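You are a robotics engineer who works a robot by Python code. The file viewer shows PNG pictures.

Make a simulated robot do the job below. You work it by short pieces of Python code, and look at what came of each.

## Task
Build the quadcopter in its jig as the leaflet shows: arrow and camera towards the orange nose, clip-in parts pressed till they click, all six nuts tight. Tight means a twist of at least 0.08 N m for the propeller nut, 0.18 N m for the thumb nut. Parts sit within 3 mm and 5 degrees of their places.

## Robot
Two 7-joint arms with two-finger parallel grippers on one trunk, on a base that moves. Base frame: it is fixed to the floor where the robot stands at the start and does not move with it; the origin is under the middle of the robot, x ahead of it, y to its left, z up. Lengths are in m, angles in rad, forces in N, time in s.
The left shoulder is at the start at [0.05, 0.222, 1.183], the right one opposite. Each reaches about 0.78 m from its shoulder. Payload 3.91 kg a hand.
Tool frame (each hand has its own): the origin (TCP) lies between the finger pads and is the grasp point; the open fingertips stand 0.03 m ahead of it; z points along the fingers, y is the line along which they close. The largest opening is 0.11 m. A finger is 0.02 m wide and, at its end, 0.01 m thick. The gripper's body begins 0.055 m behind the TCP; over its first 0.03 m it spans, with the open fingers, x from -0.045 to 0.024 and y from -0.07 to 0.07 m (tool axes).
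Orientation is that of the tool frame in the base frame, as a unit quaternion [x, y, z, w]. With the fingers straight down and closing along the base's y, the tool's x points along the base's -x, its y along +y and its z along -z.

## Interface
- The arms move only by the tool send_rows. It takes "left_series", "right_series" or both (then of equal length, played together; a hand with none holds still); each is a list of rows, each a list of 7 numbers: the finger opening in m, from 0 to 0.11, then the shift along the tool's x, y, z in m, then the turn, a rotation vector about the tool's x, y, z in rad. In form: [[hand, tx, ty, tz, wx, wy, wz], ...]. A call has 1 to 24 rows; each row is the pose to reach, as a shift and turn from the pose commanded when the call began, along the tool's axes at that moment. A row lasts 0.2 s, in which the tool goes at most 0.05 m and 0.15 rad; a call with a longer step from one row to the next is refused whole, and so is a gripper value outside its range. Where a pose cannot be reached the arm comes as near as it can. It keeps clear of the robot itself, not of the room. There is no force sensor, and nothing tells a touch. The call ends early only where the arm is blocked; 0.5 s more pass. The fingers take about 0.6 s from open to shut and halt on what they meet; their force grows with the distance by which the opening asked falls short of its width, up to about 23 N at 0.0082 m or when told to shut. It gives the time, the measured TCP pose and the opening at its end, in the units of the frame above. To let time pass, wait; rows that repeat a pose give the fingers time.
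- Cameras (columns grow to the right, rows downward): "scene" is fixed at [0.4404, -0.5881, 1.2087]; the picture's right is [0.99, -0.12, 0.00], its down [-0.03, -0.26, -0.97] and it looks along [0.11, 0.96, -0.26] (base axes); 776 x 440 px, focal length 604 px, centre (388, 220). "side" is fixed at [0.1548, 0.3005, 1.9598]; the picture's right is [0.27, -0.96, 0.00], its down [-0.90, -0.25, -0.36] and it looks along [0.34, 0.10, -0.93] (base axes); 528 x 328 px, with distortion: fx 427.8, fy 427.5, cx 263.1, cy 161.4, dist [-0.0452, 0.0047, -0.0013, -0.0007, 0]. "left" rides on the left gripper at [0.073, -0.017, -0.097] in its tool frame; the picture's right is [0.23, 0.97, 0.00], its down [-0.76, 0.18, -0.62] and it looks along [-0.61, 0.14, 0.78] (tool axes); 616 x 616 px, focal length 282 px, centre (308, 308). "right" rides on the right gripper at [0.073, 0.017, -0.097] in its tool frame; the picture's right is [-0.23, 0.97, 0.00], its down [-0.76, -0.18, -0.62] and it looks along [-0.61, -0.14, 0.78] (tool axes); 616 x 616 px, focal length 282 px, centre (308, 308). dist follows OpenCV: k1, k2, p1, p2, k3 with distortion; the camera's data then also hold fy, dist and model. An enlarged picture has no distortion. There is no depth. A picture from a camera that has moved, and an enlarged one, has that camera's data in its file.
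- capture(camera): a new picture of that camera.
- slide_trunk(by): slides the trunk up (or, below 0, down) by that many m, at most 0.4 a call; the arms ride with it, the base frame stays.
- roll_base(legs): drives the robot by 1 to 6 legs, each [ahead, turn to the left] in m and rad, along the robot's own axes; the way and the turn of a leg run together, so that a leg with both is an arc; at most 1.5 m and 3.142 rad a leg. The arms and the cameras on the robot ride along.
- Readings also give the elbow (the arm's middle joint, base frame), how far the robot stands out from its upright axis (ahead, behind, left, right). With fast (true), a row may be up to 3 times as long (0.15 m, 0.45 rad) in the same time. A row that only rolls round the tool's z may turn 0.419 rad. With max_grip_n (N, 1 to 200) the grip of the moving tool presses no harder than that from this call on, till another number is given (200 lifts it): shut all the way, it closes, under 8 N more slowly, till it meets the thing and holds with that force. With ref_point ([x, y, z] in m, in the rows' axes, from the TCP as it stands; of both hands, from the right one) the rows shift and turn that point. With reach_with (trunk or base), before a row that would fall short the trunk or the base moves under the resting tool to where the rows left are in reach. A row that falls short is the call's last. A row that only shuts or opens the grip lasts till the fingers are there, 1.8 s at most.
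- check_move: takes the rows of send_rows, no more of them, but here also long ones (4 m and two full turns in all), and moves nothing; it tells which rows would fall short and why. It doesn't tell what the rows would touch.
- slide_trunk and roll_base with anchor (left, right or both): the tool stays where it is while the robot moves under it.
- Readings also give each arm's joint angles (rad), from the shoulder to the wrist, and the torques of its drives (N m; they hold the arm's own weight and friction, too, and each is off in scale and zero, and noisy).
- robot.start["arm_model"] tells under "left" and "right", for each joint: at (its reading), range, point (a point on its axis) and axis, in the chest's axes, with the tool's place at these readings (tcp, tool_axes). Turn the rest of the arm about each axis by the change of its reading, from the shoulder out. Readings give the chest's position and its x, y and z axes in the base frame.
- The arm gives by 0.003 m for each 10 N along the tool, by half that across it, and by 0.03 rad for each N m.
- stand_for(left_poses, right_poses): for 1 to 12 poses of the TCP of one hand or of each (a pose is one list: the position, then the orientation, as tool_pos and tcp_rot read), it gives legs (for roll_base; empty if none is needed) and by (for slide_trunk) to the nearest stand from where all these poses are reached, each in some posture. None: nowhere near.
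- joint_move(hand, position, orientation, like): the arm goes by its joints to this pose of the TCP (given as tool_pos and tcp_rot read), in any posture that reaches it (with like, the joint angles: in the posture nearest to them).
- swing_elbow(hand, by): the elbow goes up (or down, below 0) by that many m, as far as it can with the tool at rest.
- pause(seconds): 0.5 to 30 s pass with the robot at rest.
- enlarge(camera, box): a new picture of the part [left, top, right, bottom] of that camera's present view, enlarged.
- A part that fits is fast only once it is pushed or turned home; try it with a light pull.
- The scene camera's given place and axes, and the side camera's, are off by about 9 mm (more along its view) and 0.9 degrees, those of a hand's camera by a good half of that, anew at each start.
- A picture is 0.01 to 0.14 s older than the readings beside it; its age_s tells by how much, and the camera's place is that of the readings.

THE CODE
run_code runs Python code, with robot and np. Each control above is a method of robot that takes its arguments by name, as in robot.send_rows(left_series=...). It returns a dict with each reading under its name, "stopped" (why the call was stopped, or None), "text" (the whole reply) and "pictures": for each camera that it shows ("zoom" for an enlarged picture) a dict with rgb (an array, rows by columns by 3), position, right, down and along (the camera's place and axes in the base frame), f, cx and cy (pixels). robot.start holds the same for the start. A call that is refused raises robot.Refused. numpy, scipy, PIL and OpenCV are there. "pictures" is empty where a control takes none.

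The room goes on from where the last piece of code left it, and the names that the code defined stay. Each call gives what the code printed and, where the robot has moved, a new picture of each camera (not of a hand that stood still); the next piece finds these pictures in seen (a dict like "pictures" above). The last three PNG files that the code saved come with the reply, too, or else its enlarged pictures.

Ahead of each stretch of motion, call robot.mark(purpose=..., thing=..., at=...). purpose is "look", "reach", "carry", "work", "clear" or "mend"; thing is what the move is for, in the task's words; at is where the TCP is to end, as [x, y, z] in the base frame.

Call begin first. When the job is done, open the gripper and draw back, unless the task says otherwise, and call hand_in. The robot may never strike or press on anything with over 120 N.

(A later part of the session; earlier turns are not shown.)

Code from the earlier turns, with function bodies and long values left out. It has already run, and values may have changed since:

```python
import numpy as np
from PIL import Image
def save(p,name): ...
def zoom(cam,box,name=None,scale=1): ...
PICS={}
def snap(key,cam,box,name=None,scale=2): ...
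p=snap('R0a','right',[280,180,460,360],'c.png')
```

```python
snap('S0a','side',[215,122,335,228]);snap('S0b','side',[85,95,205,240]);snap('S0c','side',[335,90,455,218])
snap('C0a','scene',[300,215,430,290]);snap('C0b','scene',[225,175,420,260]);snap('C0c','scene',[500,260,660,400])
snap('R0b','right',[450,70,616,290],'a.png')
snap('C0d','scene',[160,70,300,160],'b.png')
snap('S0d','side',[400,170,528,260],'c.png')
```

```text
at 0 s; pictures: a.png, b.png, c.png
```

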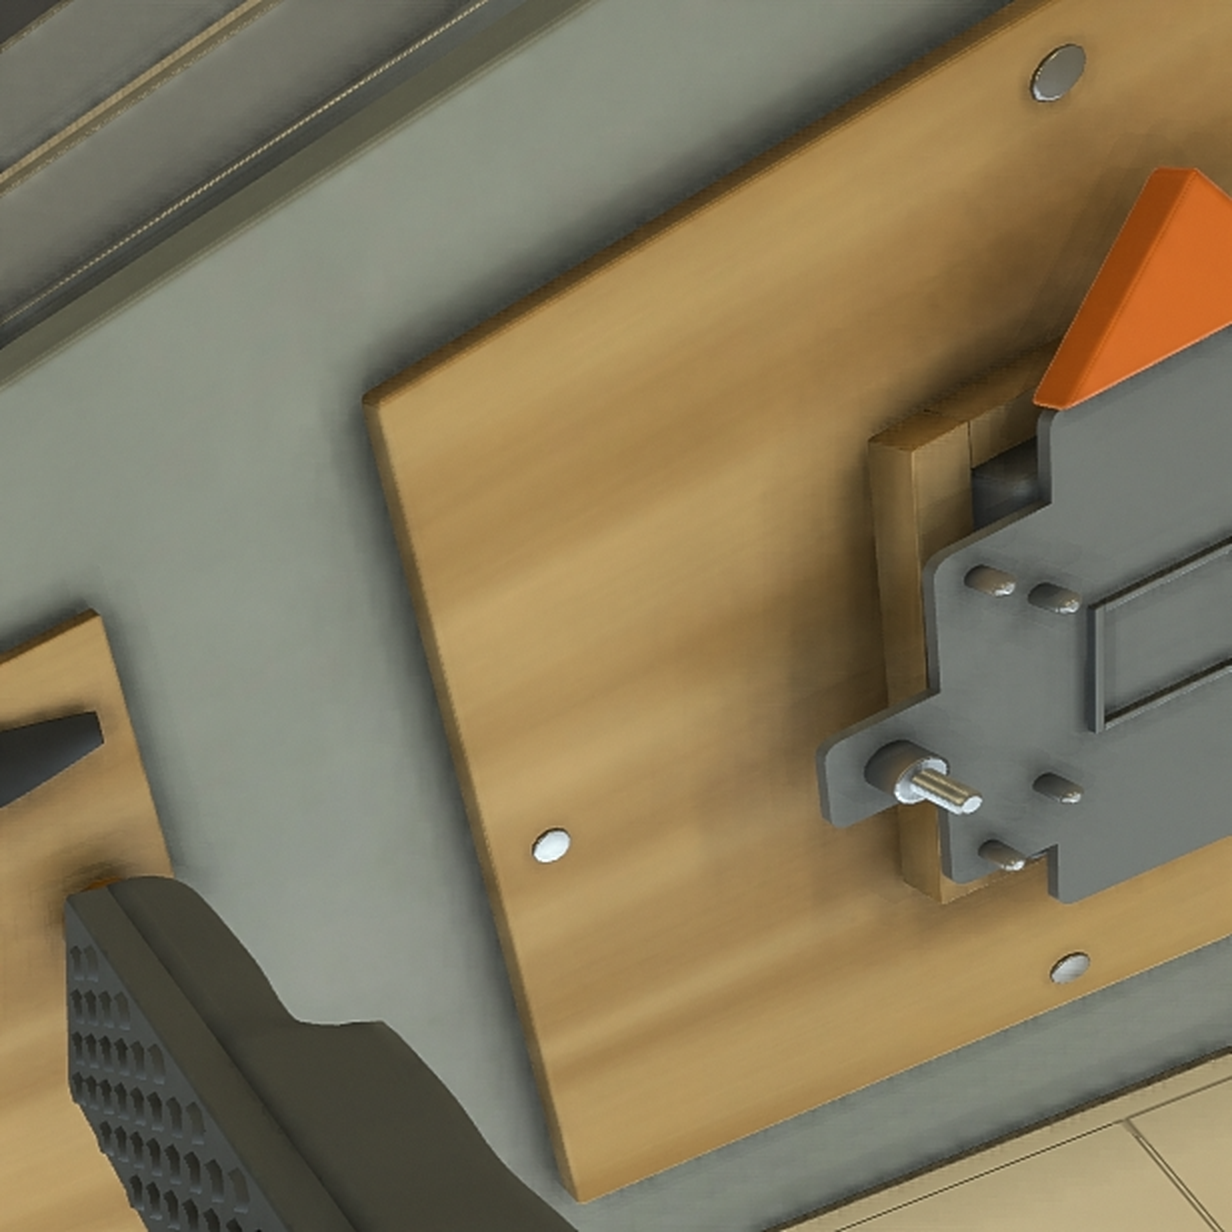

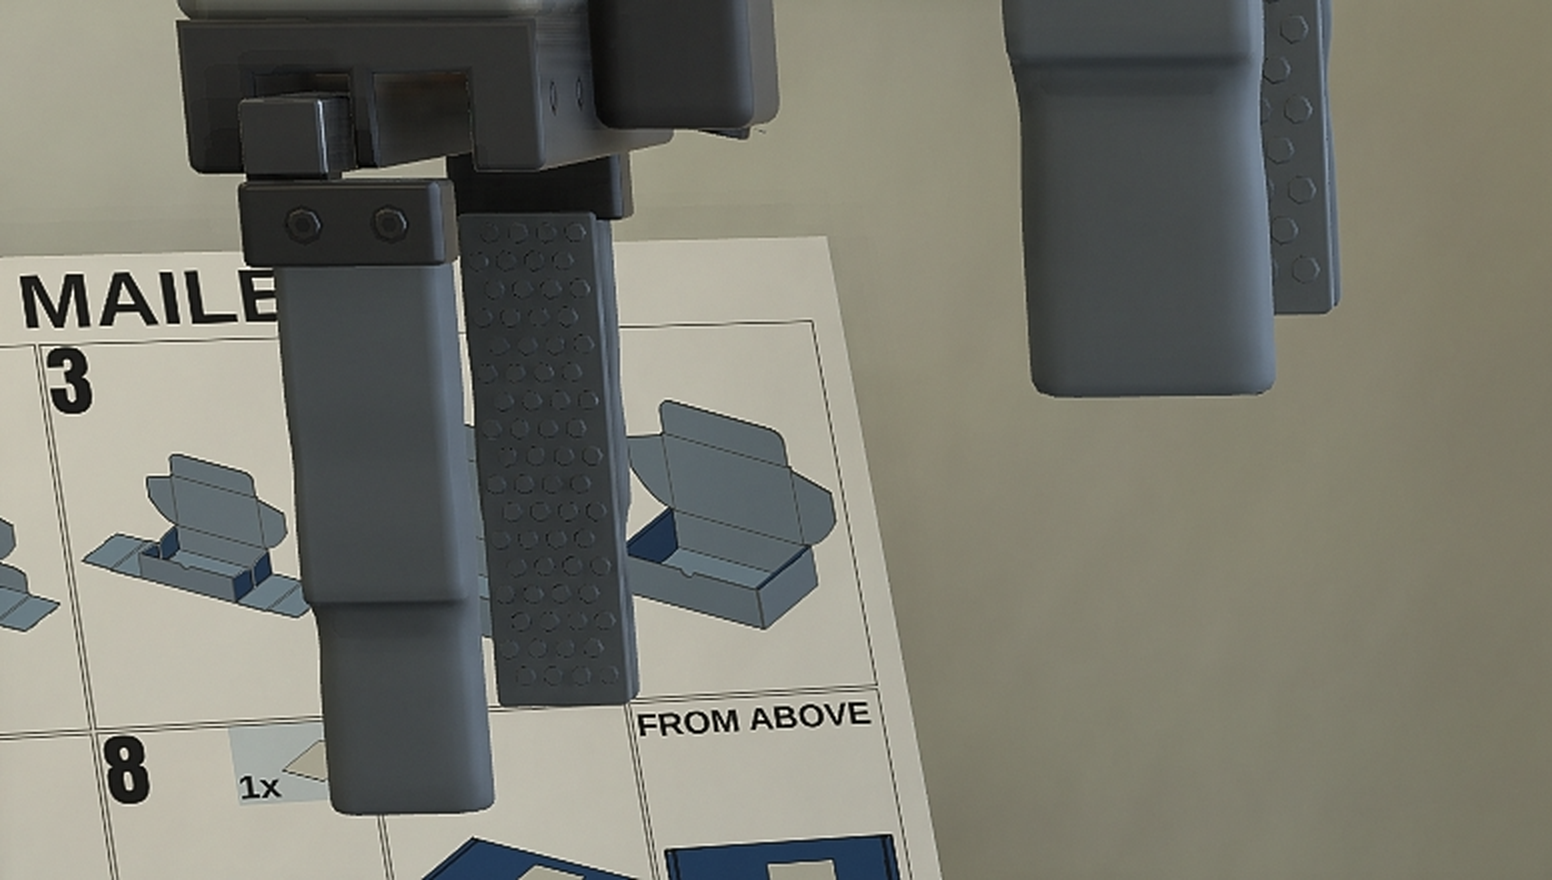

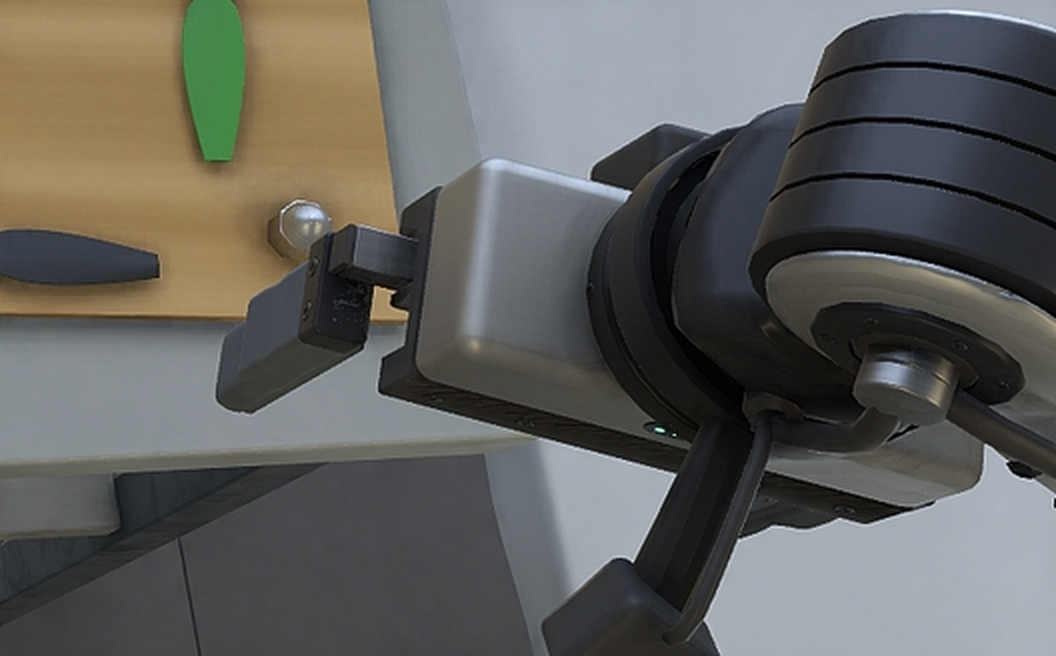

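```python
def montage(keys,name,scale=1):
    ims=[np.asarray(PICS[k]['rgb']).astype(np.uint8) for k in keys]
    im=Image.fromarray(np.concatenate(ims,1))
    im=im.resize((int(im.width*scale),int(im.height*scale)),Image.LANCZOS); im.save(name)
snap('L0f1','left',[130,200,233,303],scale=1);snap('L0f2','left',[370,245,473,348],scale=1)
snap('R0f1','right',[140,255,243,358],scale=1);snap('R0f2','right',[380,205,483,308],scale=1)
montage(['L0f1','L0f2'],'a.png');montage(['R0f1','R0f2'],'b.png')
for c in ('left','right'):
    p=robot.start['pictures'][c]; print({k:v for k,v in p.items() if k!='rgb'})
print(robot.start['left_tcp_rot'],robot.start['right_tcp_rot'],robot.start['left_tool_pos'],robot.start['right_tool_pos'])
```

```text
{'position': array([0.2055, 0.2756, 1.2236]), 'right': array([-2.263e-01,  9.741e-01,  9.000e-04]), 'down': array([0.7618, 0.1765, 0.6232]), 'along': array([ 0.607 ,  0.1418, -0.782 ]), 'f': 281.5, 'cx': 308.0, 'cy': 308.0, 'age_s': 0.121}
{'position': array([0.3311, 0.0246, 1.2973]), 'right': array([0.2251, 0.9743, 0.0028]), 'down': array([ 0.7613, -0.1778,  0.6236]), 'along': array([ 0.6081, -0.1383, -0.7817]), 'f': 281.5, 'cx': 308.0, 'cy': 308.0, 'age_s': 0.093}
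[0.0, 1.0, 0.0, 0.0] [0.0, 1.0, 0.001, 0.0] [0.2778, 0.2925, 1.1266] [0.4037, 0.0058, 1.2002]
at 0 s; pictures: a.png, b.png
```

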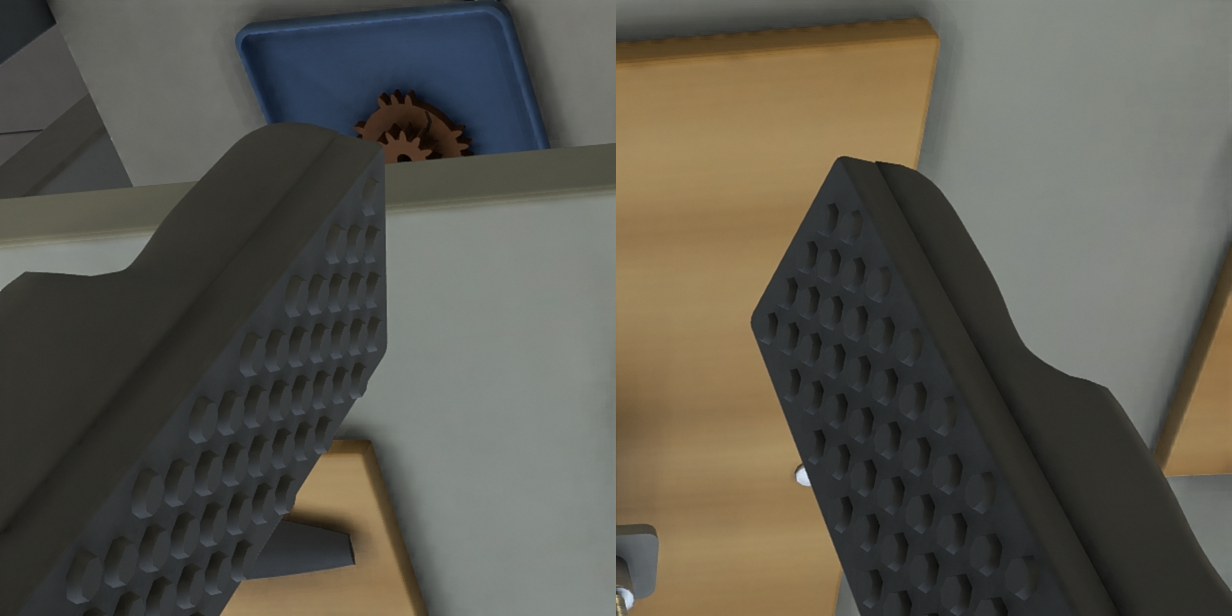

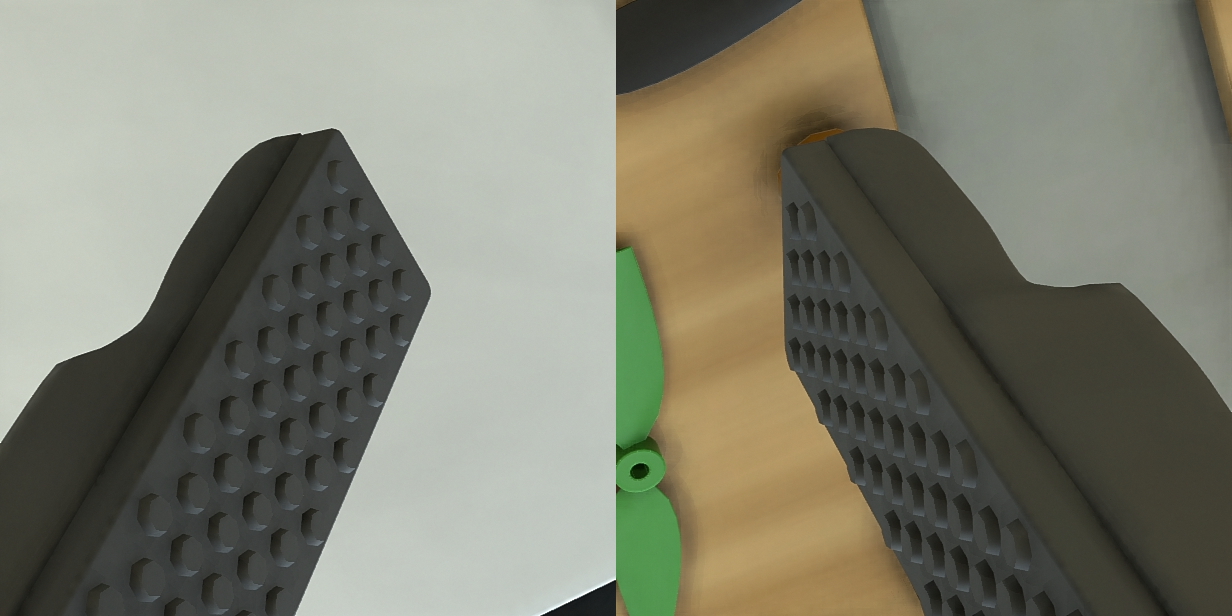

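```python
lib=r'''
import numpy as np, cv2, pickle
from PIL import Image, ImageDraw
from scipy.spatial.transform import Rotation as Rot
from scipy.optimize import least_squares
def Mnom(side):
    s=1 if side=='left' else -1
    az=np.radians(13.05); ti=np.radians(38.55)
    right=np.array([s*np.sin(az),np.cos(az),0]); along=np.array([-np.sin(ti)*np.cos(az),s*np.sin(ti)*np.sin(az),np.cos(ti)])
    down=np.cross(along,right)
    return np.stack([right,down,along],1), np.array([0.0725,-s*0.0168,-0.097])
def camnom(p):
    R=np.stack([p['right'],p['down'],p['along']],1); U,_,V=np.linalg.svd(R)
    return U@V,np.array(p['position'],float)
def tool_from_cam(p):
    R,t=camnom(p); Mr,Mt=Mnom(p['cam']); Rt=R@Mr.T
    return Rt,t-Rt@Mt
def rv(v): return Rot.from_rotvec(v).as_matrix()
'''
open('lib0.py','w').write(lib); exec(lib)
OBS=[] # (pic key, point name, u, v, sigma px)
def ob(key,d,s=1.5):
    for n,(u,v) in d.items(): OBS.append((key,n,u,v,s))
ob('S0a',dict(scF=(481.5,41),scL=(211,314.5),scR=(783,286),scN=(515,580),pRLo=(401,183),pRLi=(432,209),pRRi=(558,203),pRRo=(585,174),pFLi=(438,328),pFLo=(409,359),pFRi=(566,322),pFRo=(598,349),stL=(355,259),stR=(644,244)))
ob('S0b',dict(hA0a=(609.5,534),hA0b=(611.5,502),hA1a=(539,542),hA1b=(541,511),hA2a=(441.5,545),hA2b=(444.5,513),hA3a=(345,547),hA3b=(348,515),shA0=(605,339),shA1=(534,346),shA2=(436,349),shA3=(339,350),tpL=(401.5,158.5),tpR=(596,153),tsock=(502,49),scL=(885,351.5)))
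ob('S0c',dict(hubK1=(338.5,293),hubG1=(488.5,353),hubG2=(661,386),hubK2=(478,585),T1=(357,468),T2=(508.5,75),peg1=(549,67),peg2=(559,138),peg3=(565,212),peg4=(572,289),arrow=(527,182),scR=(123.5,399.5)))
ob('C0a',dict(stL=(690,145),stR=(1023,350),pFLo=(498,325),pFLi=(609,337),pRLi=(939,291),pRLo=(981,260),pFRi=(752,435),pFRo=(703,473),pRRi=(1094,386),pRRo=(1213,398),scN=(40,773)))
ob('C0b',dict(hA0a=(322,449.5),hA0b=(391,442.5),hA1a=(276,417),hA1b=(342,410.5),hA2a=(233,374),hA2b=(298,368),hA3a=(194,333.5),hA3b=(257,327.5),shA0=(700,263),shA1=(645,236),shA2=(590,200),shA3=(540,167),tpR=(1177,443),tsock=(1309,335.5)))
ob('C0c',dict(hubK1=(126,337),hubG1=(169,504),hubG2=(337,727),T2=(897,382),peg1=(1002,417),peg3=(640,487),peg4=(448,525),arrow=(671,472)))
ob('L0a',dict(scN=(600,193),scR=(149,640),pFRo=(457,627),pFRi=(516,662),pFLi=(746,647),pFLo=(802,603),pRRi=(532,813),pRLi=(746,800),pRLo=(797,829),stR=(386,805),stL=(899,775)))
ob('L0b',dict(hA0a=(597,354),hA0b=(552,441),hA1a=(847,323),hA1b=(793,411),hA2a=(1181,306),hA2b=(1117,395),shA0=(485,934),shA1=(712,911),shA2=(1018,898),tpL=(696,1097)))
ob('R0a',dict(hubK2=(596,280),hubG1=(711,709),hubG2=(381,792),T2=(818,1129),peg4=(600,882),peg3=(655,986),peg2=(703,1080),peg1=(748,1164),arrow=(733,993)))
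ob('R0b',dict(scN=(1060,73),scR=(552,845),scF=(1071,968),stR=(973,804),pFRo=(1011,588),pFRi=(1074,604),pRRi=(1077,795),pRRo=(1019,862)))
# tool-fixed observations: (pic key, pic key giving the tool pose, sx, y, z, u, v, sigma)
TOBS=[('L0f1','L0f1',1,-.055,.03,385,142,2),('L0f1','L0f1',-1,-.055,.03,387,352,2),('L0f2','L0f2',1,.055,.03,223,153,2),('L0f2','L0f2',-1,.055,.03,133,321,2),
('R0f1','R0f1',1,-.055,.03,337,125,2),('R0f1','R0f1',-1,-.055,.03,432,292,2),('R0f2','R0f2',1,.055,.03,166,149,2),('R0f2','R0f2',-1,.055,.03,170,362,2),
('C0d','L0a',1,.055,.03,499,705,3),('C0d','L0a',-1,.055,.03,627,705,3),('C0d','L0a',0,-.062,.03,412,813,4),('C0d','R0a',-1,.055,.03,1331,313,3),('C0d','R0a',0,-.062,.03,1153,396,4)]
ZG={'pin':lambda n:n[0]=='p' and n[1] in 'FR','stud':lambda n:n in('stL','stR'),'screw':lambda n:n[:2]=='sc','hole':lambda n:n[:2]=='hA','shaft':lambda n:n[:3]=='shA','hub':lambda n:n[:3]=='hub','peg':lambda n:n[:3]=='peg','tp':lambda n:n in('tpL','tpR')}
CAL={c:np.zeros(6) for c in ('scene','side','left','right')}
PTS={}; TP=np.array([0.01,0.0,0.0])
def posekey(p): return (p['cam'],)+tuple(np.round(np.r_[p['position'],p['right']],4))
PN={}
def campose(p,cal=None,pn=None):
    R,t=camnom(p)
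    if p['cam'] in('left','right'):
        n=(PN if pn is None else pn).get(posekey(p))
        if n is not None:
            Rt,tt=tool_from_cam(p); D=rv(n[3:]); R=D@R; t=tt+D@(t-tt)+n[:3]
    d=(CAL if cal is None else cal)[p['cam']]
    return R@rv(d[3:]), t+R@d[:3]
def toolpose(p,pn=None):
    R,t=tool_from_cam(p); n=(PN if pn is None else pn).get(posekey(p))
    if n is not None: R=rv(n[3:])@R; t=t+n[:3]
    return R,t
def proj(p,X,pose=None):
    if isinstance(p,str): p=PICS[p]
    R,t=pose or campose(p); c=(np.asarray(X,float)-t)@R
    return np.stack([c[...,0]/c[...,2]*p['f']+p['cx'],c[...,1]/c[...,2]*p['f']+p['cy']],-1)*p['scale']
def ray(p,u,v):
    if isinstance(p,str): p=PICS[p]
    R,t=campose(p); d=R@np.array([(u/p['scale']-p['cx'])/p['f'],(v/p['scale']-p['cy'])/p['f'],1]); return t,d/np.linalg.norm(d)
def onz(p,u,v,z):
    t,d=ray(p,u,v); return t+d*(z-t[2])/d[2]
def tri(*os):
    A=np.zeros((3,3));b=np.zeros(3);rs=[ray(*o) for o in os]
    for t,d in rs: P=np.eye(3)-np.outer(d,d);A+=P;b+=P@t
    X=np.linalg.solve(A,b); return X,[round(1000*np.linalg.norm(np.cross(X-t,d)),2) for t,d in rs]
def BA(verbose=True,ps=0.0004,rs=0.001):
    global TP
    names=sorted({o[1] for o in OBS}); names=[n for n in names if sum(o[1]==n for o in OBS)>=2]
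    for n in names:
        if n not in PTS: PTS[n]=tri(*[(o[0],o[2],o[3]) for o in OBS if o[1]==n])[0]
    keys=sorted({o[0] for o in OBS}|{o[0] for o in TOBS}|{o[1] for o in TOBS})
    pks=sorted({posekey(PICS[k]) for k in keys if PICS[k]['cam'] in('left','right')})
    cams=list(CAL); idx={n:i for i,n in enumerate(names)}
    x0=np.r_[np.concatenate([CAL[c] for c in cams]),TP,np.concatenate([PN.get(k,np.zeros(6)) for k in pks]),np.concatenate([PTS[n] for n in names])]
    byk={k:[o for o in OBS if o[0]==k and o[1] in idx] for k in keys}
    arr={k:(np.array([idx[o[1]] for o in v],int),np.array([o[2:4] for o in v]).reshape(-1,2),np.array([o[4] for o in v])) for k,v in byk.items()}
    zg=[[idx[n] for n in names if f(n)] for f in ZG.values()]
    def unpack(x):
        cal={c:x[6*i:6*i+6] for i,c in enumerate(cams)}; tp=x[24:27]
        pn={k:x[27+6*i:33+6*i] for i,k in enumerate(pks)}; P=x[27+6*len(pks):].reshape(-1,3); return cal,tp,pn,P
    def res(x,det=False):
        cal,tp,pn,P=unpack(x); out=[]; poses={k:campose(PICS[k],cal,pn) for k in keys}; D=[]
        for k in keys:
            i,uv,s=arr[k]
            if len(i):
                e=proj(PICS[k],P[i],poses[k])-uv; out.append((e/s[:,None]).ravel())
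                if det: D+=[(k,names[j],ee.round(1)) for j,ee in zip(i,e)]
        for k,k2,sx,y,z,u,v,s in TOBS:
            R,t=toolpose(PICS[k2],pn); e=proj(PICS[k],t+R@np.array([sx*tp[0],y+np.sign(y)*tp[1],z+tp[2]]),poses[k])-[u,v]; out.append(e/s)
            if det: D.append((k,'tool',e.round(1)))
        for c in cams:
            out.append(cal[c]/(np.r_[.006,.006,.012,.012,.012,.012]*(1 if c in('scene','side') else .55)))
        out.append((tp-[.01,0,0])/[.001,.0005,.001])
        for k in pks: out.append(pn[k]/np.r_[[ps]*3,[rs]*3])
        for g in zg:
            if len(g)>1: out.append((P[g,2]-P[g,2].mean())/0.0002)
        return D if det else np.concatenate(out)
    s=least_squares(res,x0,x_scale=0.001,loss='soft_l1',f_scale=2)
    cal,TP,pn,P=unpack(s.x); CAL.update(cal); PN.update(pn)
    for n in names: PTS[n]=P[idx[n]]
    if verbose:
        cov=np.linalg.inv(s.jac.T@s.jac); sd=np.sqrt(np.diag(cov))
        print('cost',s.cost,len(s.fun),'TP',TP.round(4))
        for i,c in enumerate(cams): print(c,(CAL[c]*1000).round(1),(sd[6*i:6*i+6]*1000).round(1))
        for k in pks: print(k[0],(PN[k]*1000).round(2))
        print([d for d in res(s.x,True) if np.abs(d[2]).max()>3])
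        print('pt sd',(sd[27+6*len(pks):].reshape(-1,3).mean(0)*1000).round(2))
np.set_printoptions(suppress=True,linewidth=160)
BA()
for n in sorted(PTS): print(n,PTS[n].round(4))
```

```text
code9:104: RuntimeWarning: invalid value encountered in sqrt
  cov=np.linalg.inv(s.jac.T@s.jac); sd=np.sqrt(np.diag(cov))
cost 21480.8349640885 325 TP [0.01 0.   0.  ]
scene [0. 0. 0. 0. 0. 0.] [3.4 4.7 7.5 4.7 3.8 6.9]
side [0. 0. 0. 0. 0. 0.] [0.  0.  nan 2.  2.3 5.5]
left [0. 0. 0. 0. 0. 0.] [1.8 1.2 2.8 5.4 5.1 4.3]
right [0. 0. 0. 0. 0. 0.] [2.1 1.3 3.6 5.3 5.4 5.2]
left [0. 0. 0. 0. 0. 0.]
right [0. 0. 0. 0. 0. 0.]
[('C0a', 'stL', array([ 34.1, -11.2])), ('C0a', 'stR', array([ 21.8, -21.4])), ('C0a', 'pFLo', array([34.5, -9.1])), ('C0a', 'pFLi', array([36.8, -9.4])), ('C0a', 'pRLi', array([38.6, -9.4])), ('C0a', 'pRLo', array([37.6, -9. ])), ('C0a', 'pFRi', array([ 19.3, -21.2])), ('C0a', 'pFRo', array([ 21.1, -22.2])), ('C0a', 'pRRi', array([ 20.4, -21.6])), ('C0a', 'pRRo', array([ 23., -29.])), ('C0a', 'scN', array([ 10.9, -21.1])), ('C0b', 'hA0a', array([ 14. , -11.3])), ('C0b', 'hA0b', array([ 15.5, -11.5])), ('C0b', 'hA1a', array([ 12.7, -12. ])), ('C0b', 'hA1b', array([ 14.2, -12. ])), ('C0b', 'hA2a', array([ 12.2, -13.2])), ('C0b', 'hA2b', array([ 13.6, -13.1])), ('C0b', 'hA3a', array([16. , -4.1])), ('C0b', 'hA3b', array([17.2, -4.6])), ('C0b', 'shA0', array([ 17.5, -11.6])), ('C0b', 'shA1', array([ 17.1, -11.9])), ('C0b', 'shA2', array([ 16.1, -12.6])), ('C0b', 'shA3', array([19.3, -6.1])), ('C0b', 'tpR', array([ 25.2, -10.4])), ('C0b', 'tsock', array([ 25.1, -11. ])), ('C0c', 'hubK1', array([ 33.4, -15.4])), ('C0c', 'hubG1', array([ 24.3, -17.3])), ('C0c', 'hubG2', array([ 30.5, -18. ])), ('C0c', 'T2', array([ 26.7, -17.2])), ('C0c', 'peg1', array([ 24.4, -13. ])),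 ('C0c', 'peg3', array([ 26.3, -16. ])), ('C0c', 'peg4', array([ 25. , -15.2])), ('C0c', 'arrow', array([ 25.3, -17.7])), ('L0a', 'scN', array([-9.9,  9.9])), ('L0a', 'scR', array([-11.5,  24.4])), ('L0a', 'pFRo', array([-5. , 10.1])), ('L0a', 'pFRi', array([-4.8,  9.6])), ('L0a', 'pFLi', array([-12.7,   9.2])), ('L0a', 'pFLo', array([-13.4,   9. ])), ('L0a', 'pRRi', array([-2.4, 10.4])), ('L0a', 'pRLi', array([-10.5,   9.7])), ('L0a', 'pRLo', array([-10.6,  10.1])), ('L0a', 'stR', array([-4.5, 11.8])), ('L0a', 'stL', array([-13. ,   6.6])), ('L0b', 'hA0a', array([-31.8,   1.7])), ('L0b', 'hA0b', array([-30. ,   1.6])), ('L0b', 'hA1a', array([-36.3,   1.1])), ('L0b', 'hA1b', array([-32.2,  -0.2])), ('L0b', 'hA2a', array([-39.9,  -2.3])), ('L0b', 'hA2b', array([-36.9,  -2.3])), ('L0b', 'shA0', array([-21.7,  -2. ])), ('L0b', 'shA1', array([-23.5,  -2.6])), ('L0b', 'shA2', array([-25.3,  -5.6])), ('L0b', 'tpL', array([-19.2,  11. ])), ('R0a', 'hubK2', array([-2.7, 31.2])), ('R0a', 'hubG1', array([-19.9,  19.2])), ('R0a', 'hubG2', array([-19.4,  17.1])), ('R0a', 'T2', array([-18.8,  19. ])), ('R0a', 'peg4', array([-16.8,  17.5])), ('R0a', 'peg3', array([-17.3,  18. ])), ('R0a', 'peg2', array([-19.1,  27.3])), ('R0a', 'peg1', array([-15.6,  20. ])), ('R0a', 'arrow', array([-21. ,  19.3])), ('R0b', 'scN', array([-30.9,  31.9])), ('R0b', 'scR', array([-28.3,  30.9])), ('R0b', 'scF', array([-10.7,  32.1])), ('R0b', 'stR', array([-30.7,  19.6])), ('R0b', 'pFRo', array([-30.3,  22.6])), ('R0b', 'pFRi', array([-30.6,  24.5])), ('R0b', 'pRRi', array([-31.5,  22.3])), ('R0b', 'pRRo', array([-28.2,  24.5])), ('S0a', 'scF', array([-10.3,  18. ])), ('S0a', 'scR', array([-12.9,  11.9])), ('S0a', 'scN', array([-14.5,  18.2])), ('S0a', 'pRLo', array([-10.5,  18.3])), ('S0a', 'pRLi', array([-10.4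,  18.2])), ('S0a', 'pRRi', array([-16. ,  21.6])), ('S0a', 'pRRo', array([-14.2,  20.3])), ('S0a', 'pFLi', array([-10.4,  17.4])), ('S0a', 'pFLo', array([-10.2,  16.7])), ('S0a', 'pFRi', array([-15.3,  20.6])), ('S0a', 'pFRo', array([-15.3,  20.2])), ('S0a', 'stL', array([-10.3,  16.2])), ('S0a', 'stR', array([-16.8,  20.5])), ('S0b', 'hA0a', array([-6.6,  9.3])), ('S0b', 'hA0b', array([-6.7,  9.9])), ('S0b', 'hA1a', array([-6.6,  9. ])), ('S0b', 'hA1b', array([-6.4,  9.3])), ('S0b', 'hA2a', array([-6.3,  8.4])), ('S0b', 'hA2b', array([-6.3,  9.1])), ('S0b', 'hA3a', array([-1.4,  8.1])), ('S0b', 'hA3b', array([-1.5,  8.7])), ('S0b', 'shA0', array([-6.1, 10.2])), ('S0b', 'shA1', array([-6. , 10.3])), ('S0b', 'shA2', array([-5.5,  9.6])), ('S0b', 'shA3', array([-2.1, 10.1])), ('S0b', 'tpL', array([-5.8,  5.5])), ('S0b', 'tpR', array([-2.9, 11.9])), ('S0b', 'tsock', array([-3.2, 12.5])), ('S0c', 'hubK1', array([-4.8, 14.2])), ('S0c', 'hubG1', array([-15.8,  15.4])), ('S0c', 'hubG2', array([-17.3,  14.7])), ('S0c', 'hubK2', array([-6.3, 11.3])), ('S0c', 'T2', array([-19.4,  16.8])), ('S0c', 'peg1', array([-18.3,  15.9])), ('S0c', 'peg2', array([-17.1,   9.5])), ('S0c', 'peg3', array([-17.3,  15.4])), ('S0c', 'peg4', array([-15.8,  14.5])), ('S0c', 'arrow', array([-19.1,  15.8])), ('S0c', 'scR', array([-11. ,  10.7])), ('L0f1', 'tool', array([24.4, 15.4])), ('L0f1', 'tool', array([24.8, 24.6])), ('L0f2', 'tool', array([44. ,  8.5])), ('L0f2', 'tool', array([37.8, 17.7])), ('R0f1', 'tool', array([ 29.9, -23.3])), ('R0f1', 'tool', array([ 31.1, -13.1])), ('R0f2', 'tool', array([ 58.5, -21.5])), ('R0f2', 'tool', array([ 52.1, -15.3])), ('C0d', 'tool', array([-11.5, -77.2])), ('C0d', 'tool', array([ -5.9, -79. ])), ('C0d', 'tool', array([ -3.8, -78.9])), ('C0d', 'tool', array([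 24.4, -70.9])), ('C0d', 'tool', array([ 36.2, -69.3]))]
pt sd [ nan 3.94  nan]
T2 [0.8113 0.1124 0.8744]
arrow [0.7524 0.0901 0.8678]
hA0a [0.3361 0.6215 0.8934]
hA0b [0.3536 0.6269 0.8933]
hA1a [0.3212 0.6585 0.8931]
hA1b [0.3383 0.6638 0.893 ]
hA2a [0.3051 0.7112 0.8926]
hA2b [0.3226 0.7166 0.8924]
hA3a [0.2906 0.762  0.8896]
hA3b [0.308  0.7677 0.8897]
hubG1 [0.6475 0.0912 0.8661]
hubG2 [ 0.6535 -0.0001  0.8668]
hubK1 [0.6621 0.1704 0.8667]
hubK2 [0.515  0.0744 0.8868]
pFLi [0.4993 0.4086 0.8985]
pFLo [0.4831 0.4167 0.8984]
pFRi [0.5138 0.3586 0.9008]
pFRo [0.506  0.3425 0.9009]
pRLi [0.5503 0.4258 0.8986]
pRLo [0.5584 0.4421 0.8982]
pRRi [0.5647 0.3759 0.9007]
pRRo [0.5811 0.3675 0.902 ]
peg1 [0.823  0.0909 0.8747]
peg2 [0.7848 0.0782 0.874 ]
peg3 [0.7362 0.0676 0.8758]
peg4 [0.6925 0.056  0.8757]
scF [0.6471 0.4303 0.8674]
scL [0.1548 0.3005 1.9598]
scN [0.412  0.352  0.8572]
scR [0.575  0.2726 0.8573]
shA0 [0.4344 0.6513 0.9331]
shA1 [0.4197 0.6886 0.9327]
shA2 [0.4036 0.7415 0.9321]
shA3 [0.3891 0.7935 0.9295]
stL [0.5141 0.4489 0.9164]
stR [0.5498 0.3355 0.9191]
tpL [0.5363 0.8436 0.8595]
tpR [0.5687 0.7229 0.861 ]
tsock [0.6164 0.802  0.8723]
at 0 s; pictures: none, as the robot has not moved
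```

```python
def BA(verbose=True,ps=0.0004,rs=0.001,thr=3):
    global TP
    names=sorted({o[1] for o in OBS}); names=[n for n in names if len({posekey(PICS[o[0]]) for o in OBS if o[1]==n})>=2]
    for n in names:
        if n not in PTS: PTS[n]=tri(*[(o[0],o[2],o[3]) for o in OBS if o[1]==n])[0]
    keys=sorted({o[0] for o in OBS}|{o[0] for o in TOBS}|{o[1] for o in TOBS})
    pks=sorted({posekey(PICS[k]) for k in keys if PICS[k]['cam'] in('left','right')})
    cams=list(CAL); idx={n:i for i,n in enumerate(names)}
    x0=np.r_[np.concatenate([CAL[c] for c in cams]),TP,np.concatenate([PN.get(k,np.zeros(6)) for k in pks]),np.concatenate([PTS[n] for n in names])]
    byk={k:[o for o in OBS if o[0]==k and o[1] in idx] for k in keys}
    arr={k:(np.array([idx[o[1]] for o in v],int),np.array([o[2:4] for o in v]).reshape(-1,2),np.array([o[4] for o in v])) for k,v in byk.items()}
    zg=[[idx[n] for n in names if f(n)] for f in ZG.values()]
    def unpack(x):
        cal={c:x[6*i:6*i+6] for i,c in enumerate(cams)}; tp=x[24:27]
        pn={k:x[27+6*i:33+6*i] for i,k in enumerate(pks)}; P=x[27+6*len(pks):].reshape(-1,3); return cal,tp,pn,P
    def res(x,det=False):
        cal,tp,pn,P=unpack(x); out=[]; poses={k:campose(PICS[k],cal,pn) for k in keys}; D=[]
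        for k in keys:
            i,uv,s=arr[k]
            if len(i):
                e=proj(PICS[k],P[i],poses[k])-uv; out.append((e/s[:,None]).ravel())
                if det: D+=[(k,names[j],ee.round(1).tolist()) for j,ee in zip(i,e)]
        for k,k2,sx,y,z,u,v,s in TOBS:
            R,t=toolpose(PICS[k2],pn); e=proj(PICS[k],t+R@np.array([sx*tp[0],y+np.sign(y)*tp[1],z+tp[2]]),poses[k])-[u,v]; out.append(e/s)
            if det: D.append((k,'tool',e.round(1).tolist()))
        for c in cams:
            out.append(cal[c]/(np.r_[.006,.006,.012,.012,.012,.012]*(1 if c in('scene','side') else .55)))
        out.append((tp-[.01,0,0])/[.001,.0005,.001])
        for k in pks: out.append(pn[k]/np.r_[[ps]*3,[rs]*3])
        for g in zg:
            if len(g)>1: out.append((P[g,2]-P[g,2].mean())/0.0002)
        return D if det else np.concatenate(out)
    x=x0.copy()
    for it in range(8):
        r=res(x); J=np.stack([(res(x+1e-6*e)-r)/1e-6 for e in np.eye(len(x))],1)
        w=np.ones_like(r) if it<2 else 1/np.sqrt(np.sqrt(1+(r/2)**2))
        dx=np.linalg.lstsq(J*w[:,None],-r*w,rcond=None)[0]; x+=dx
        if it>2 and np.abs(dx).max()<2e-5: break
    cal,TP,pn,P=unpack(x); CAL.update(cal); PN.update(pn)
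    for n in names: PTS[n]=P[idx[n]]
    if verbose:
        cov=np.linalg.inv(J.T@J); sd=np.sqrt(np.diag(cov)); r=res(x)
        print('chi2',round(r@r,1),len(r)-len(x),'TP',TP.round(4))
        for i,c in enumerate(cams): print(c,(CAL[c]*1000).round(1),(sd[6*i:6*i+6]*1000).round(1))
        for k in pks[-12:]: print(k[0],k[1:4],(PN[k]*1000).round(2))
        print([d for d in res(x,True) if np.abs(d[2]).max()>thr][:30])
        print('pt sd',(sd[27+6*len(pks):].reshape(-1,3).mean(0)*1000).round(2))
PTS.clear()
BA()
for n in sorted(PTS): print(n,PTS[n].round(4))
```

```text
chi2 59.8 167 TP [ 0.0098  0.0005 -0.    ]
scene [ 7.3 -0.8  3.1 10.6 -9.6  4.3] [1.1 1.3 2.7 1.2 1.3 1.7]
side [-4.5  0.1 12.1 -8.5 -6.7 -3.8] [2.9 3.6 3.1 3.4 2.9 1.3]
left [  2.3   0.4  -3.7 -10.3   4.9  -8.2] [0.4 0.7 1.  2.1 2.3 1.1]
right [ 4.1 -1.9 -3.6 -5.5 -3.2  6.3] [0.4 0.7 1.  2.1 2.2 1.1]
left (np.float64(0.2055), np.float64(0.2756), np.float64(1.2236)) [ 0.17 -0.04 -0.21 -0.21 -0.2   0.45]
right (np.float64(0.3311), np.float64(0.0246), np.float64(1.2973)) [-0.2   0.02  0.22  0.05 -0.15 -0.35]
[('R0f2', 'tool', [-0.2, -3.9])]
pt sd [1.11 1.48 1.45]
T2 [0.8053 0.1201 0.8775]
arrow [0.7475 0.0985 0.8703]
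hA0a [0.3291 0.6213 0.906 ]
hA0b [0.3462 0.6268 0.906 ]
hA1a [0.314  0.6576 0.906 ]
hA1b [0.3309 0.6627 0.906 ]
hA2a [0.298 0.709 0.906]
hA2b [0.315  0.7141 0.906 ]
hA3a [0.2819 0.76   0.906 ]
hA3b [0.2989 0.7655 0.906 ]
hubG1 [0.6432 0.0996 0.8688]
hubG2 [0.6495 0.0086 0.8687]
hubK1 [0.6556 0.1828 0.8688]
hubK2 [0.517  0.0819 0.8688]
pFLi [0.4919 0.4139 0.9085]
pFLo [0.4758 0.4217 0.9085]
pFRi [0.5093 0.3635 0.9084]
pFRo [0.5016 0.3476 0.9084]
pRLi [0.5422 0.4311 0.9085]
pRLo [0.5501 0.4472 0.9084]
pRRi [0.5597 0.3809 0.9084]
pRRo [0.5758 0.3731 0.9083]
peg1 [0.817  0.098  0.8785]
peg2 [0.7742 0.0864 0.8785]
peg3 [0.7314 0.0756 0.8786]
peg4 [0.6882 0.064  0.8786]
scF [0.6429 0.4377 0.8651]
scN [0.4085 0.3569 0.8652]
scR [0.5661 0.2798 0.8651]
shA0 [0.4258 0.6514 0.9452]
shA1 [0.4109 0.6875 0.9452]
shA2 [0.3947 0.7388 0.9452]
shA3 [0.3789 0.7906 0.9452]
stL [0.5065 0.4538 0.9264]
stR [0.5453 0.341  0.9263]
tpL [0.5205 0.8382 0.8739]
tpR [0.5563 0.724  0.8739]
tsock [0.6026 0.8011 0.8859]
at 0 s; pictures: none, as the robot has not moved
```

```python
def jigframe():
    global JO,JR,JA
    names=['pFLi','pFLo','pFRi','pFRo','pRLi','pRLo','pRRi','pRRo','stL','stR']
    P=np.array([PTS[n] for n in names]); JO=np.r_[P[:,:2].mean(0),0]
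    ang=np.radians([135,135,225,225,45,45,-45,-45,90,-90]); d=P[:,:2]-JO[:2]; r=np.linalg.norm(d,axis=1)
    JA=np.angle(np.sum((d[:,0]+1j*d[:,1])*r*np.exp(-1j*ang))); JR=rv([0,0,JA]); return r
print(jigframe().round(4),JO,np.degrees(JA))
def toJ(X): return (np.asarray(X,float)-JO)@JR
def frJ(x): return np.asarray(x,float)@JR.T+JO
for n in sorted(PTS):
    if n[0] in 'Thast' or n[:3]=='peg': print(n,toJ(PTS[n]).round(4))
def full(key,cam):
    p=dict(robot.capture(camera=cam)['pictures'][cam]); p['cam']=cam; p['scale']=1; PICS[key]=p; return p
snap('Sfull','side',[0,0,528,328],'a.png',2)
full('Lfull','left'); full('Cfull','scene')
for uv in [(0,246),(300,219),(616,190)]: print('edge',toJ(onz('Lfull',*uv,0.853)).round(3))
for uv in [(212,223),(300,355),(350,430),(100,228)]: print('edgeC',toJ(onz('Cfull',*uv,0.853)).round(3))
print('robot',toJ([0,0,0]))
snap('Lb','left',[130,0,430,200],'b.png',1)
print(robot.stand_for.__doc__)
```

```text
[0.0377 0.0556 0.0377 0.0554 0.0375 0.0554 0.0377 0.0556 0.0596 0.0596] [0.52581176 0.39737026 0.        ] 19.0218429612587
T2 [ 0.1739 -0.3532  0.8775]
arrow [ 0.1122 -0.3548  0.8703]
hA0a [-0.113   0.2758  0.906 ]
hA0b [-0.0951  0.2754  0.906 ]
hA1a [-0.1154  0.3151  0.906 ]
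hA1b [-0.0978  0.3143  0.906 ]
hA2a [-0.1138  0.3688  0.906 ]
hA2b [-0.0961  0.3682  0.906 ]
hA3a [-0.1124  0.4223  0.906 ]
hA3b [-0.0945  0.422   0.906 ]
hubG1 [ 0.0139 -0.3197  0.8688]
hubG2 [-0.0098 -0.4079  0.8687]
hubK1 [ 0.0528 -0.2451  0.8688]
hubK2 [-0.1111 -0.2954  0.8688]
peg1 [ 0.1777 -0.378   0.8785]
peg2 [ 0.1334 -0.3749  0.8785]
peg3 [ 0.0894 -0.3712  0.8786]
peg4 [ 0.0449 -0.3681  0.8786]
scF [ 0.1239 -0.      0.8651]
scN [-0.1241 -0.      0.8652]
scR [-0.0002 -0.1243  0.8651]
shA0 [-0.0117  0.2727  0.9452]
shA1 [-0.0141  0.3117  0.9452]
shA2 [-0.0126  0.3656  0.9452]
shA3 [-0.0107  0.4196  0.9452]
stL [0.0001 0.0596 0.9264]
stR [ 0.     -0.0596  0.9263]
tpL [0.1386 0.4185 0.8739]
tpR [0.1353 0.2989 0.8739]
tsock [0.2041 0.3567 0.8859]
edge [-0.199 -0.472  0.853]
edge [-0.198 -0.033  0.853]
edge [-0.198  0.372  0.853]
edgeC [-0.185  0.499  0.853]
edgeC [-0.199 -0.226  0.853]
edgeC [-0.202 -0.404  0.853]
edgeC [-0.421  0.568  0.853]
robot [-0.62661382 -0.20429452  0.        ]
None
at 0 s; pictures: a.png, b.png
```

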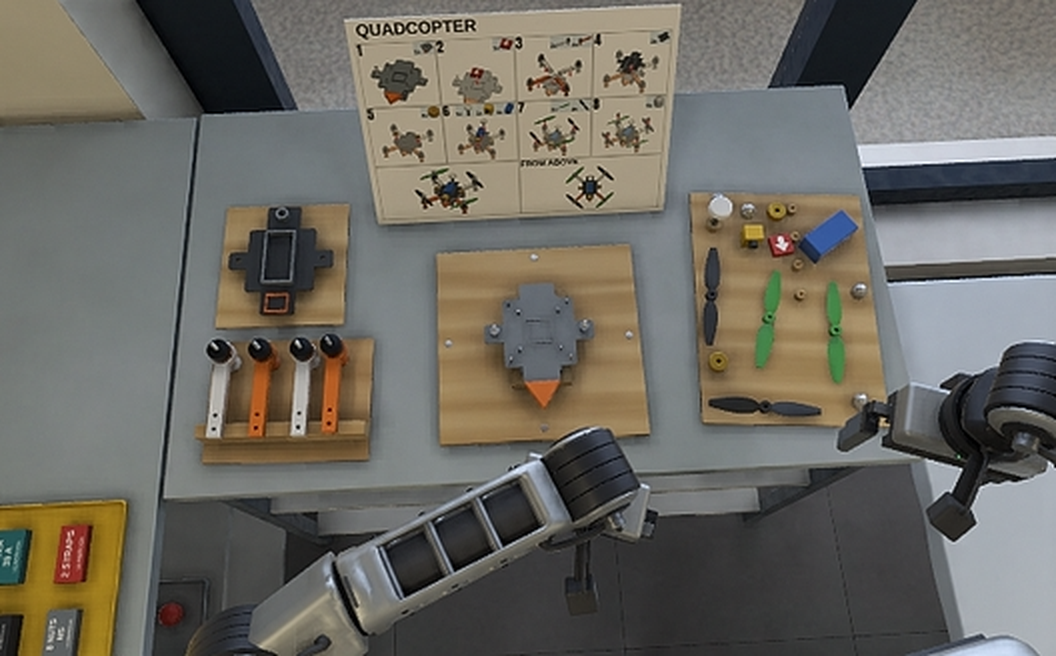

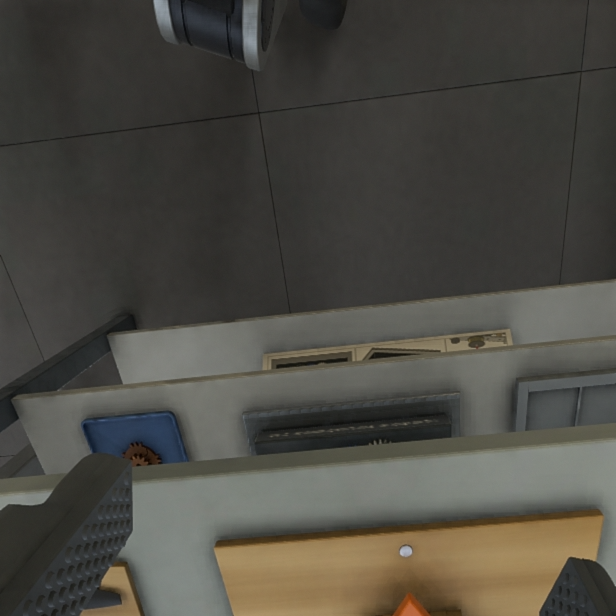

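```python
for uv in [(165,40),(262,68),(325,28)]:
    for z in (0.0,0.08,0.16): print(uv,z,onz('Lb',*uv,z).round(3))
for uv in [(130,330),(400,300),(20,397),(400,360)]:
    t,d=ray('Lb',*uv); tj=toJ(t); dj=d@JR
    print(uv,[(tj+dj*(z-tj[2])/dj[2]).round(3).tolist() for z in (0.0,0.2,0.3,0.5,0.6)])
print('leg foot',toJ(onz('Lb',128,316,0)).round(3))
def Rdown(yaw,tilt=0.0):
    # yaw: direction (in jig frame) in which the tool's -x points (away from the hand camera); tilt>0 leans the fingertips that way
    return JR@rv([0,0,yaw])@rv([0,-tilt,0])@np.diag([-1.,1,-1])
def pose7(x,yaw,tilt=0): return list(map(float,np.r_[frJ(x),Rot.from_matrix(Rdown(yaw,tilt)).as_quat()]))
L=[pose7(x,y) for x,y in [([0.137,0.36,0.9],0),([-0.06,0.42,0.93],0),([0.1,0.1,0.97],0),([0.1,-0.1,0.97],0)]]
Rr=[pose7(x,y) for x,y in [([0.175,-0.353,0.9],0),([0.18,-0.26,0.9],0),([0.1,-0.1,0.97],0),([-0.1,-0.45,0.9],0),([-0.1,-0.1,0.97],0)]]
for a in [dict(left_poses=L),dict(right_poses=Rr),dict(left_poses=L,right_poses=Rr)]:
    try: print(robot.stand_for(**a)['text'])
    except Exception as e: print(e)
```

```text
(165, 40) 0.0 [ 0.137 -0.047  0.   ]
(165, 40) 0.08 [ 0.141 -0.026  0.08 ]
(165, 40) 0.16 [ 0.146 -0.005  0.16 ]
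(262, 68) 0.0 [0.133 0.097 0.   ]
(262, 68) 0.08 [0.138 0.109 0.08 ]
(262, 68) 0.16 [0.142 0.121 0.16 ]
(325, 28) 0.0 [0.069 0.182 0.   ]
(325, 28) 0.08 [0.077 0.188 0.08 ]
(325, 28) 0.16 [0.086 0.195 0.16 ]
(130, 330) [[-0.137, -0.483, 0.0], [-0.171, -0.405, 0.2], [-0.188, -0.367, 0.3], [-0.222, -0.289, 0.5], [-0.238, -0.251, 0.6]]
(400, 300) [[-0.139, 0.036, 0.0], [-0.173, 0.029, 0.2], [-0.189, 0.025, 0.3], [-0.223, 0.018, 0.5], [-0.239, 0.014, 0.6]]
(20, 397) [[-0.037, -0.751, 0.0], [-0.087, -0.63, 0.2], [-0.112, -0.57, 0.3], [-0.162, -0.449, 0.5], [-0.187, -0.388, 0.6]]
(400, 360) [[-0.035, 0.03, 0.0], [-0.086, 0.024, 0.2], [-0.111, 0.021, 0.3], [-0.161, 0.015, 0.5], [-0.186, 0.011, 0.6]]
leg foot [-0.161 -0.478  0.   ]
legs: [[0.0, 1.25], [0.2372, 0.0], [0.0, -1.511]]
by: 0.0
legs: [[0.15, 0.0], [0.0, 1.571]]
by: 0.0
legs: None
by: None
at 0 s; pictures: scene, side
```

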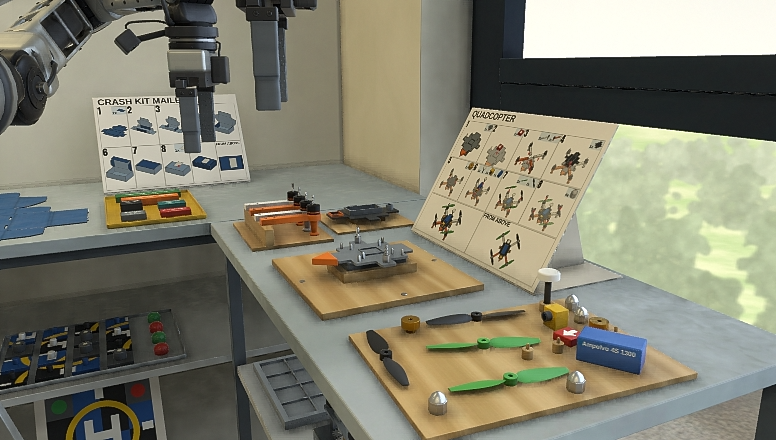

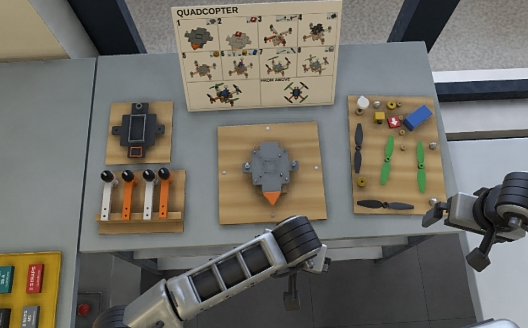

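```python
snap('Lb2','left',[180,0,330,80],scale=1); snap('Rb2','right',[80,0,260,100],scale=1)
montage(['Lb2','Rb2'],'a.png')
snap('Sb','side',[100,200,528,328],'b.png',2)
for k,v in robot.start.items():
    if k not in('pictures','arm_model','text'): print(k,v)
```

```text
stopped None
time_s 0.0
left_tool_pos [0.2778, 0.2925, 1.1266]
left_tcp_rot [0.0, 1.0, 0.0, 0.0]
left_opening 0.1099
left_joint angles [-0.017, 1.97, 0.41, 2.313, -1.018, 1.567, -2.314]
left_joint torques [5.13, 7.71, 4.17, -2.71, 0.09, 0.01, -0.02]
left_elbow [0.0705, 0.4918, 1.3038]
right_tool_pos [0.4037, 0.0058, 1.2002]
right_tcp_rot [0.0, 1.0, 0.001, 0.0]
right_opening 0.1098
right_joint angles [1.939, 0.171, -1.347, 1.424, -1.236, 1.892, -1.792]
right_joint torques [11.81, 1.54, 5.11, -1.24, 0.05, 0.03, -0.06]
right_elbow [0.3239, -0.2552, 1.2901]
trunk travel left (down, up) [-0.425, 0.057]
robot x, y, heading [-0.0021, -0.0018, 0.001]
stands out [0.448, 0.293, 0.566, 0.317]
chest position [0.0011, 0.0011, 1.1835]
chest axes [[1.0, 0.0, 0.0], [0.0, 1.0, 0.0], [0.0, 0.0, 1.0]]
at 0 s; pictures: a.png, b.png
```

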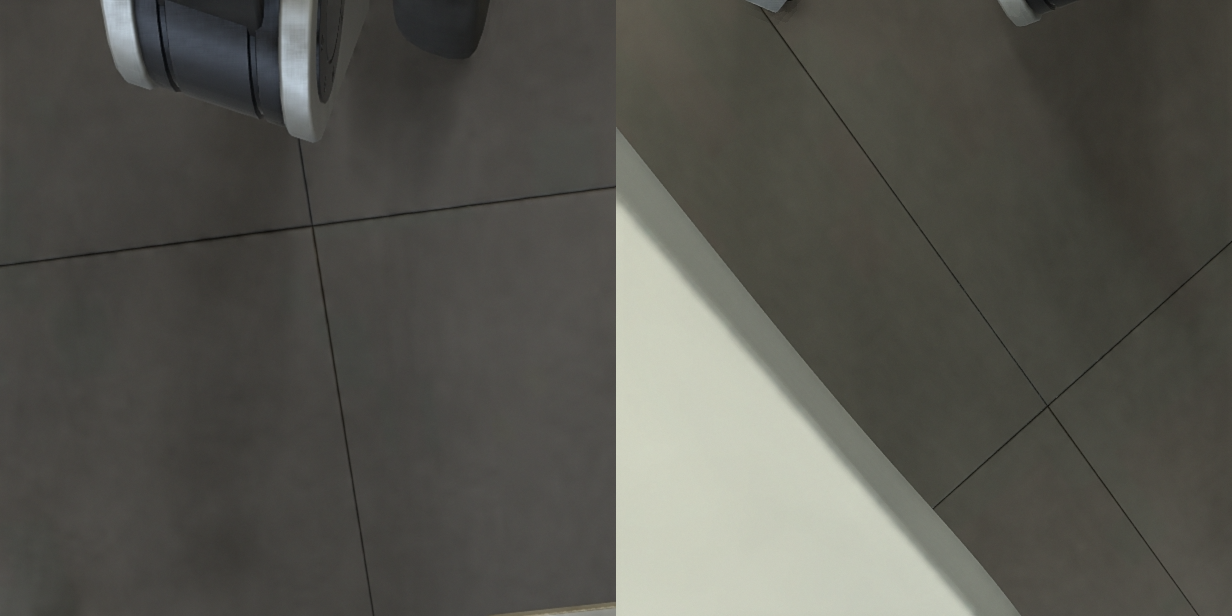

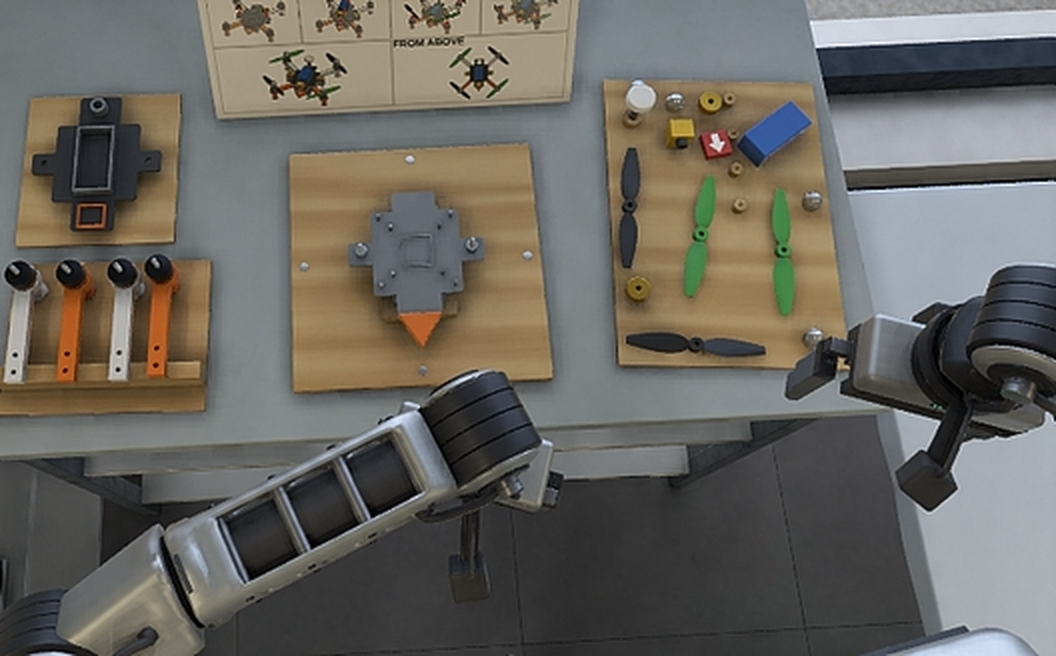

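```python
print(tri(('Lb2',135,86),('Rb2',404,26)))
print('floor cross L',onz('Lb2',313,226,0).round(3),'R',onz('Rb2',432,405,0).round(3))
for uv in [(450,57),(400,20),(485,20)]: print('wheel',onz('Lb2',*uv,0.05).round(3),onz('Lb2',*uv,0.1).round(3))
print('wheelR',onz('Rb2',160,10,0.05).round(3),onz('Rb2',160,10,0.2).round(3))
for uv in [(0,130),(400,616),(0,190),(360,616)]: print('whiteR',toJ(onz('Rb2',*uv,0)).round(3))
for uv in [(878,420),(922,630),(900,430),(940,625)]: print('whiteS',toJ(onz('Sb',*uv,0)).round(3))
for uv in [(160,490),(150,650)]: print('left bench',toJ(onz('Sfull',*uv,0.853)).round(3))
for uv in [(378,222),(665,212)]: print('leaflet foot',toJ(onz('Sfull',*uv,0.853)).round(3))
print('leaflet top',[toJ(tri(('Sfull',*a),('Cfull',*b))[0]).round(3) for a,b in [((345,19),(472,107)),((681,5),(619,124))]])
print('shelf', toJ(tri(('Sb',143,502),('Lb',616,283))[0]))
```

```text
(array([ 0.11650108, -0.13396955,  0.07486134]), [np.float64(112.51), np.float64(112.51)])
floor cross L [0.185 0.099 0.   ] R [ 0.348 -0.371  0.   ]
wheel [0.074 0.19  0.05 ] [0.079 0.193 0.1  ]
wheel [0.064 0.152 0.05 ] [0.07  0.158 0.1  ]
wheel [0.05 0.21 0.05] [0.057 0.213 0.1  ]
wheelR [ 0.023 -0.458  0.05 ] [ 0.059 -0.399  0.2  ]
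whiteR [-0.806 -0.861  0.   ]
whiteR [-0.28  -0.864  0.   ]
whiteR [-0.781 -0.903  0.   ]
whiteR [-0.307 -0.907  0.   ]
whiteS [-0.062 -0.879  0.   ]
whiteS [-0.433 -0.876  0.   ]
whiteS [-0.083 -0.916  0.   ]
whiteS [-0.427 -0.91   0.   ]
left bench [-0.176  0.506  0.853]
left bench [-0.372  0.498  0.853]
leaflet foot [0.2   0.225 0.853]
leaflet foot [ 0.193 -0.198  0.853]
leaflet top [array([0.341, 0.222, 1.117]), array([ 0.343, -0.194,  1.115])]
shelf [-0.06519527  0.60701796 -0.46674836]
at 0 s; pictures: none, as the robot has not moved
```

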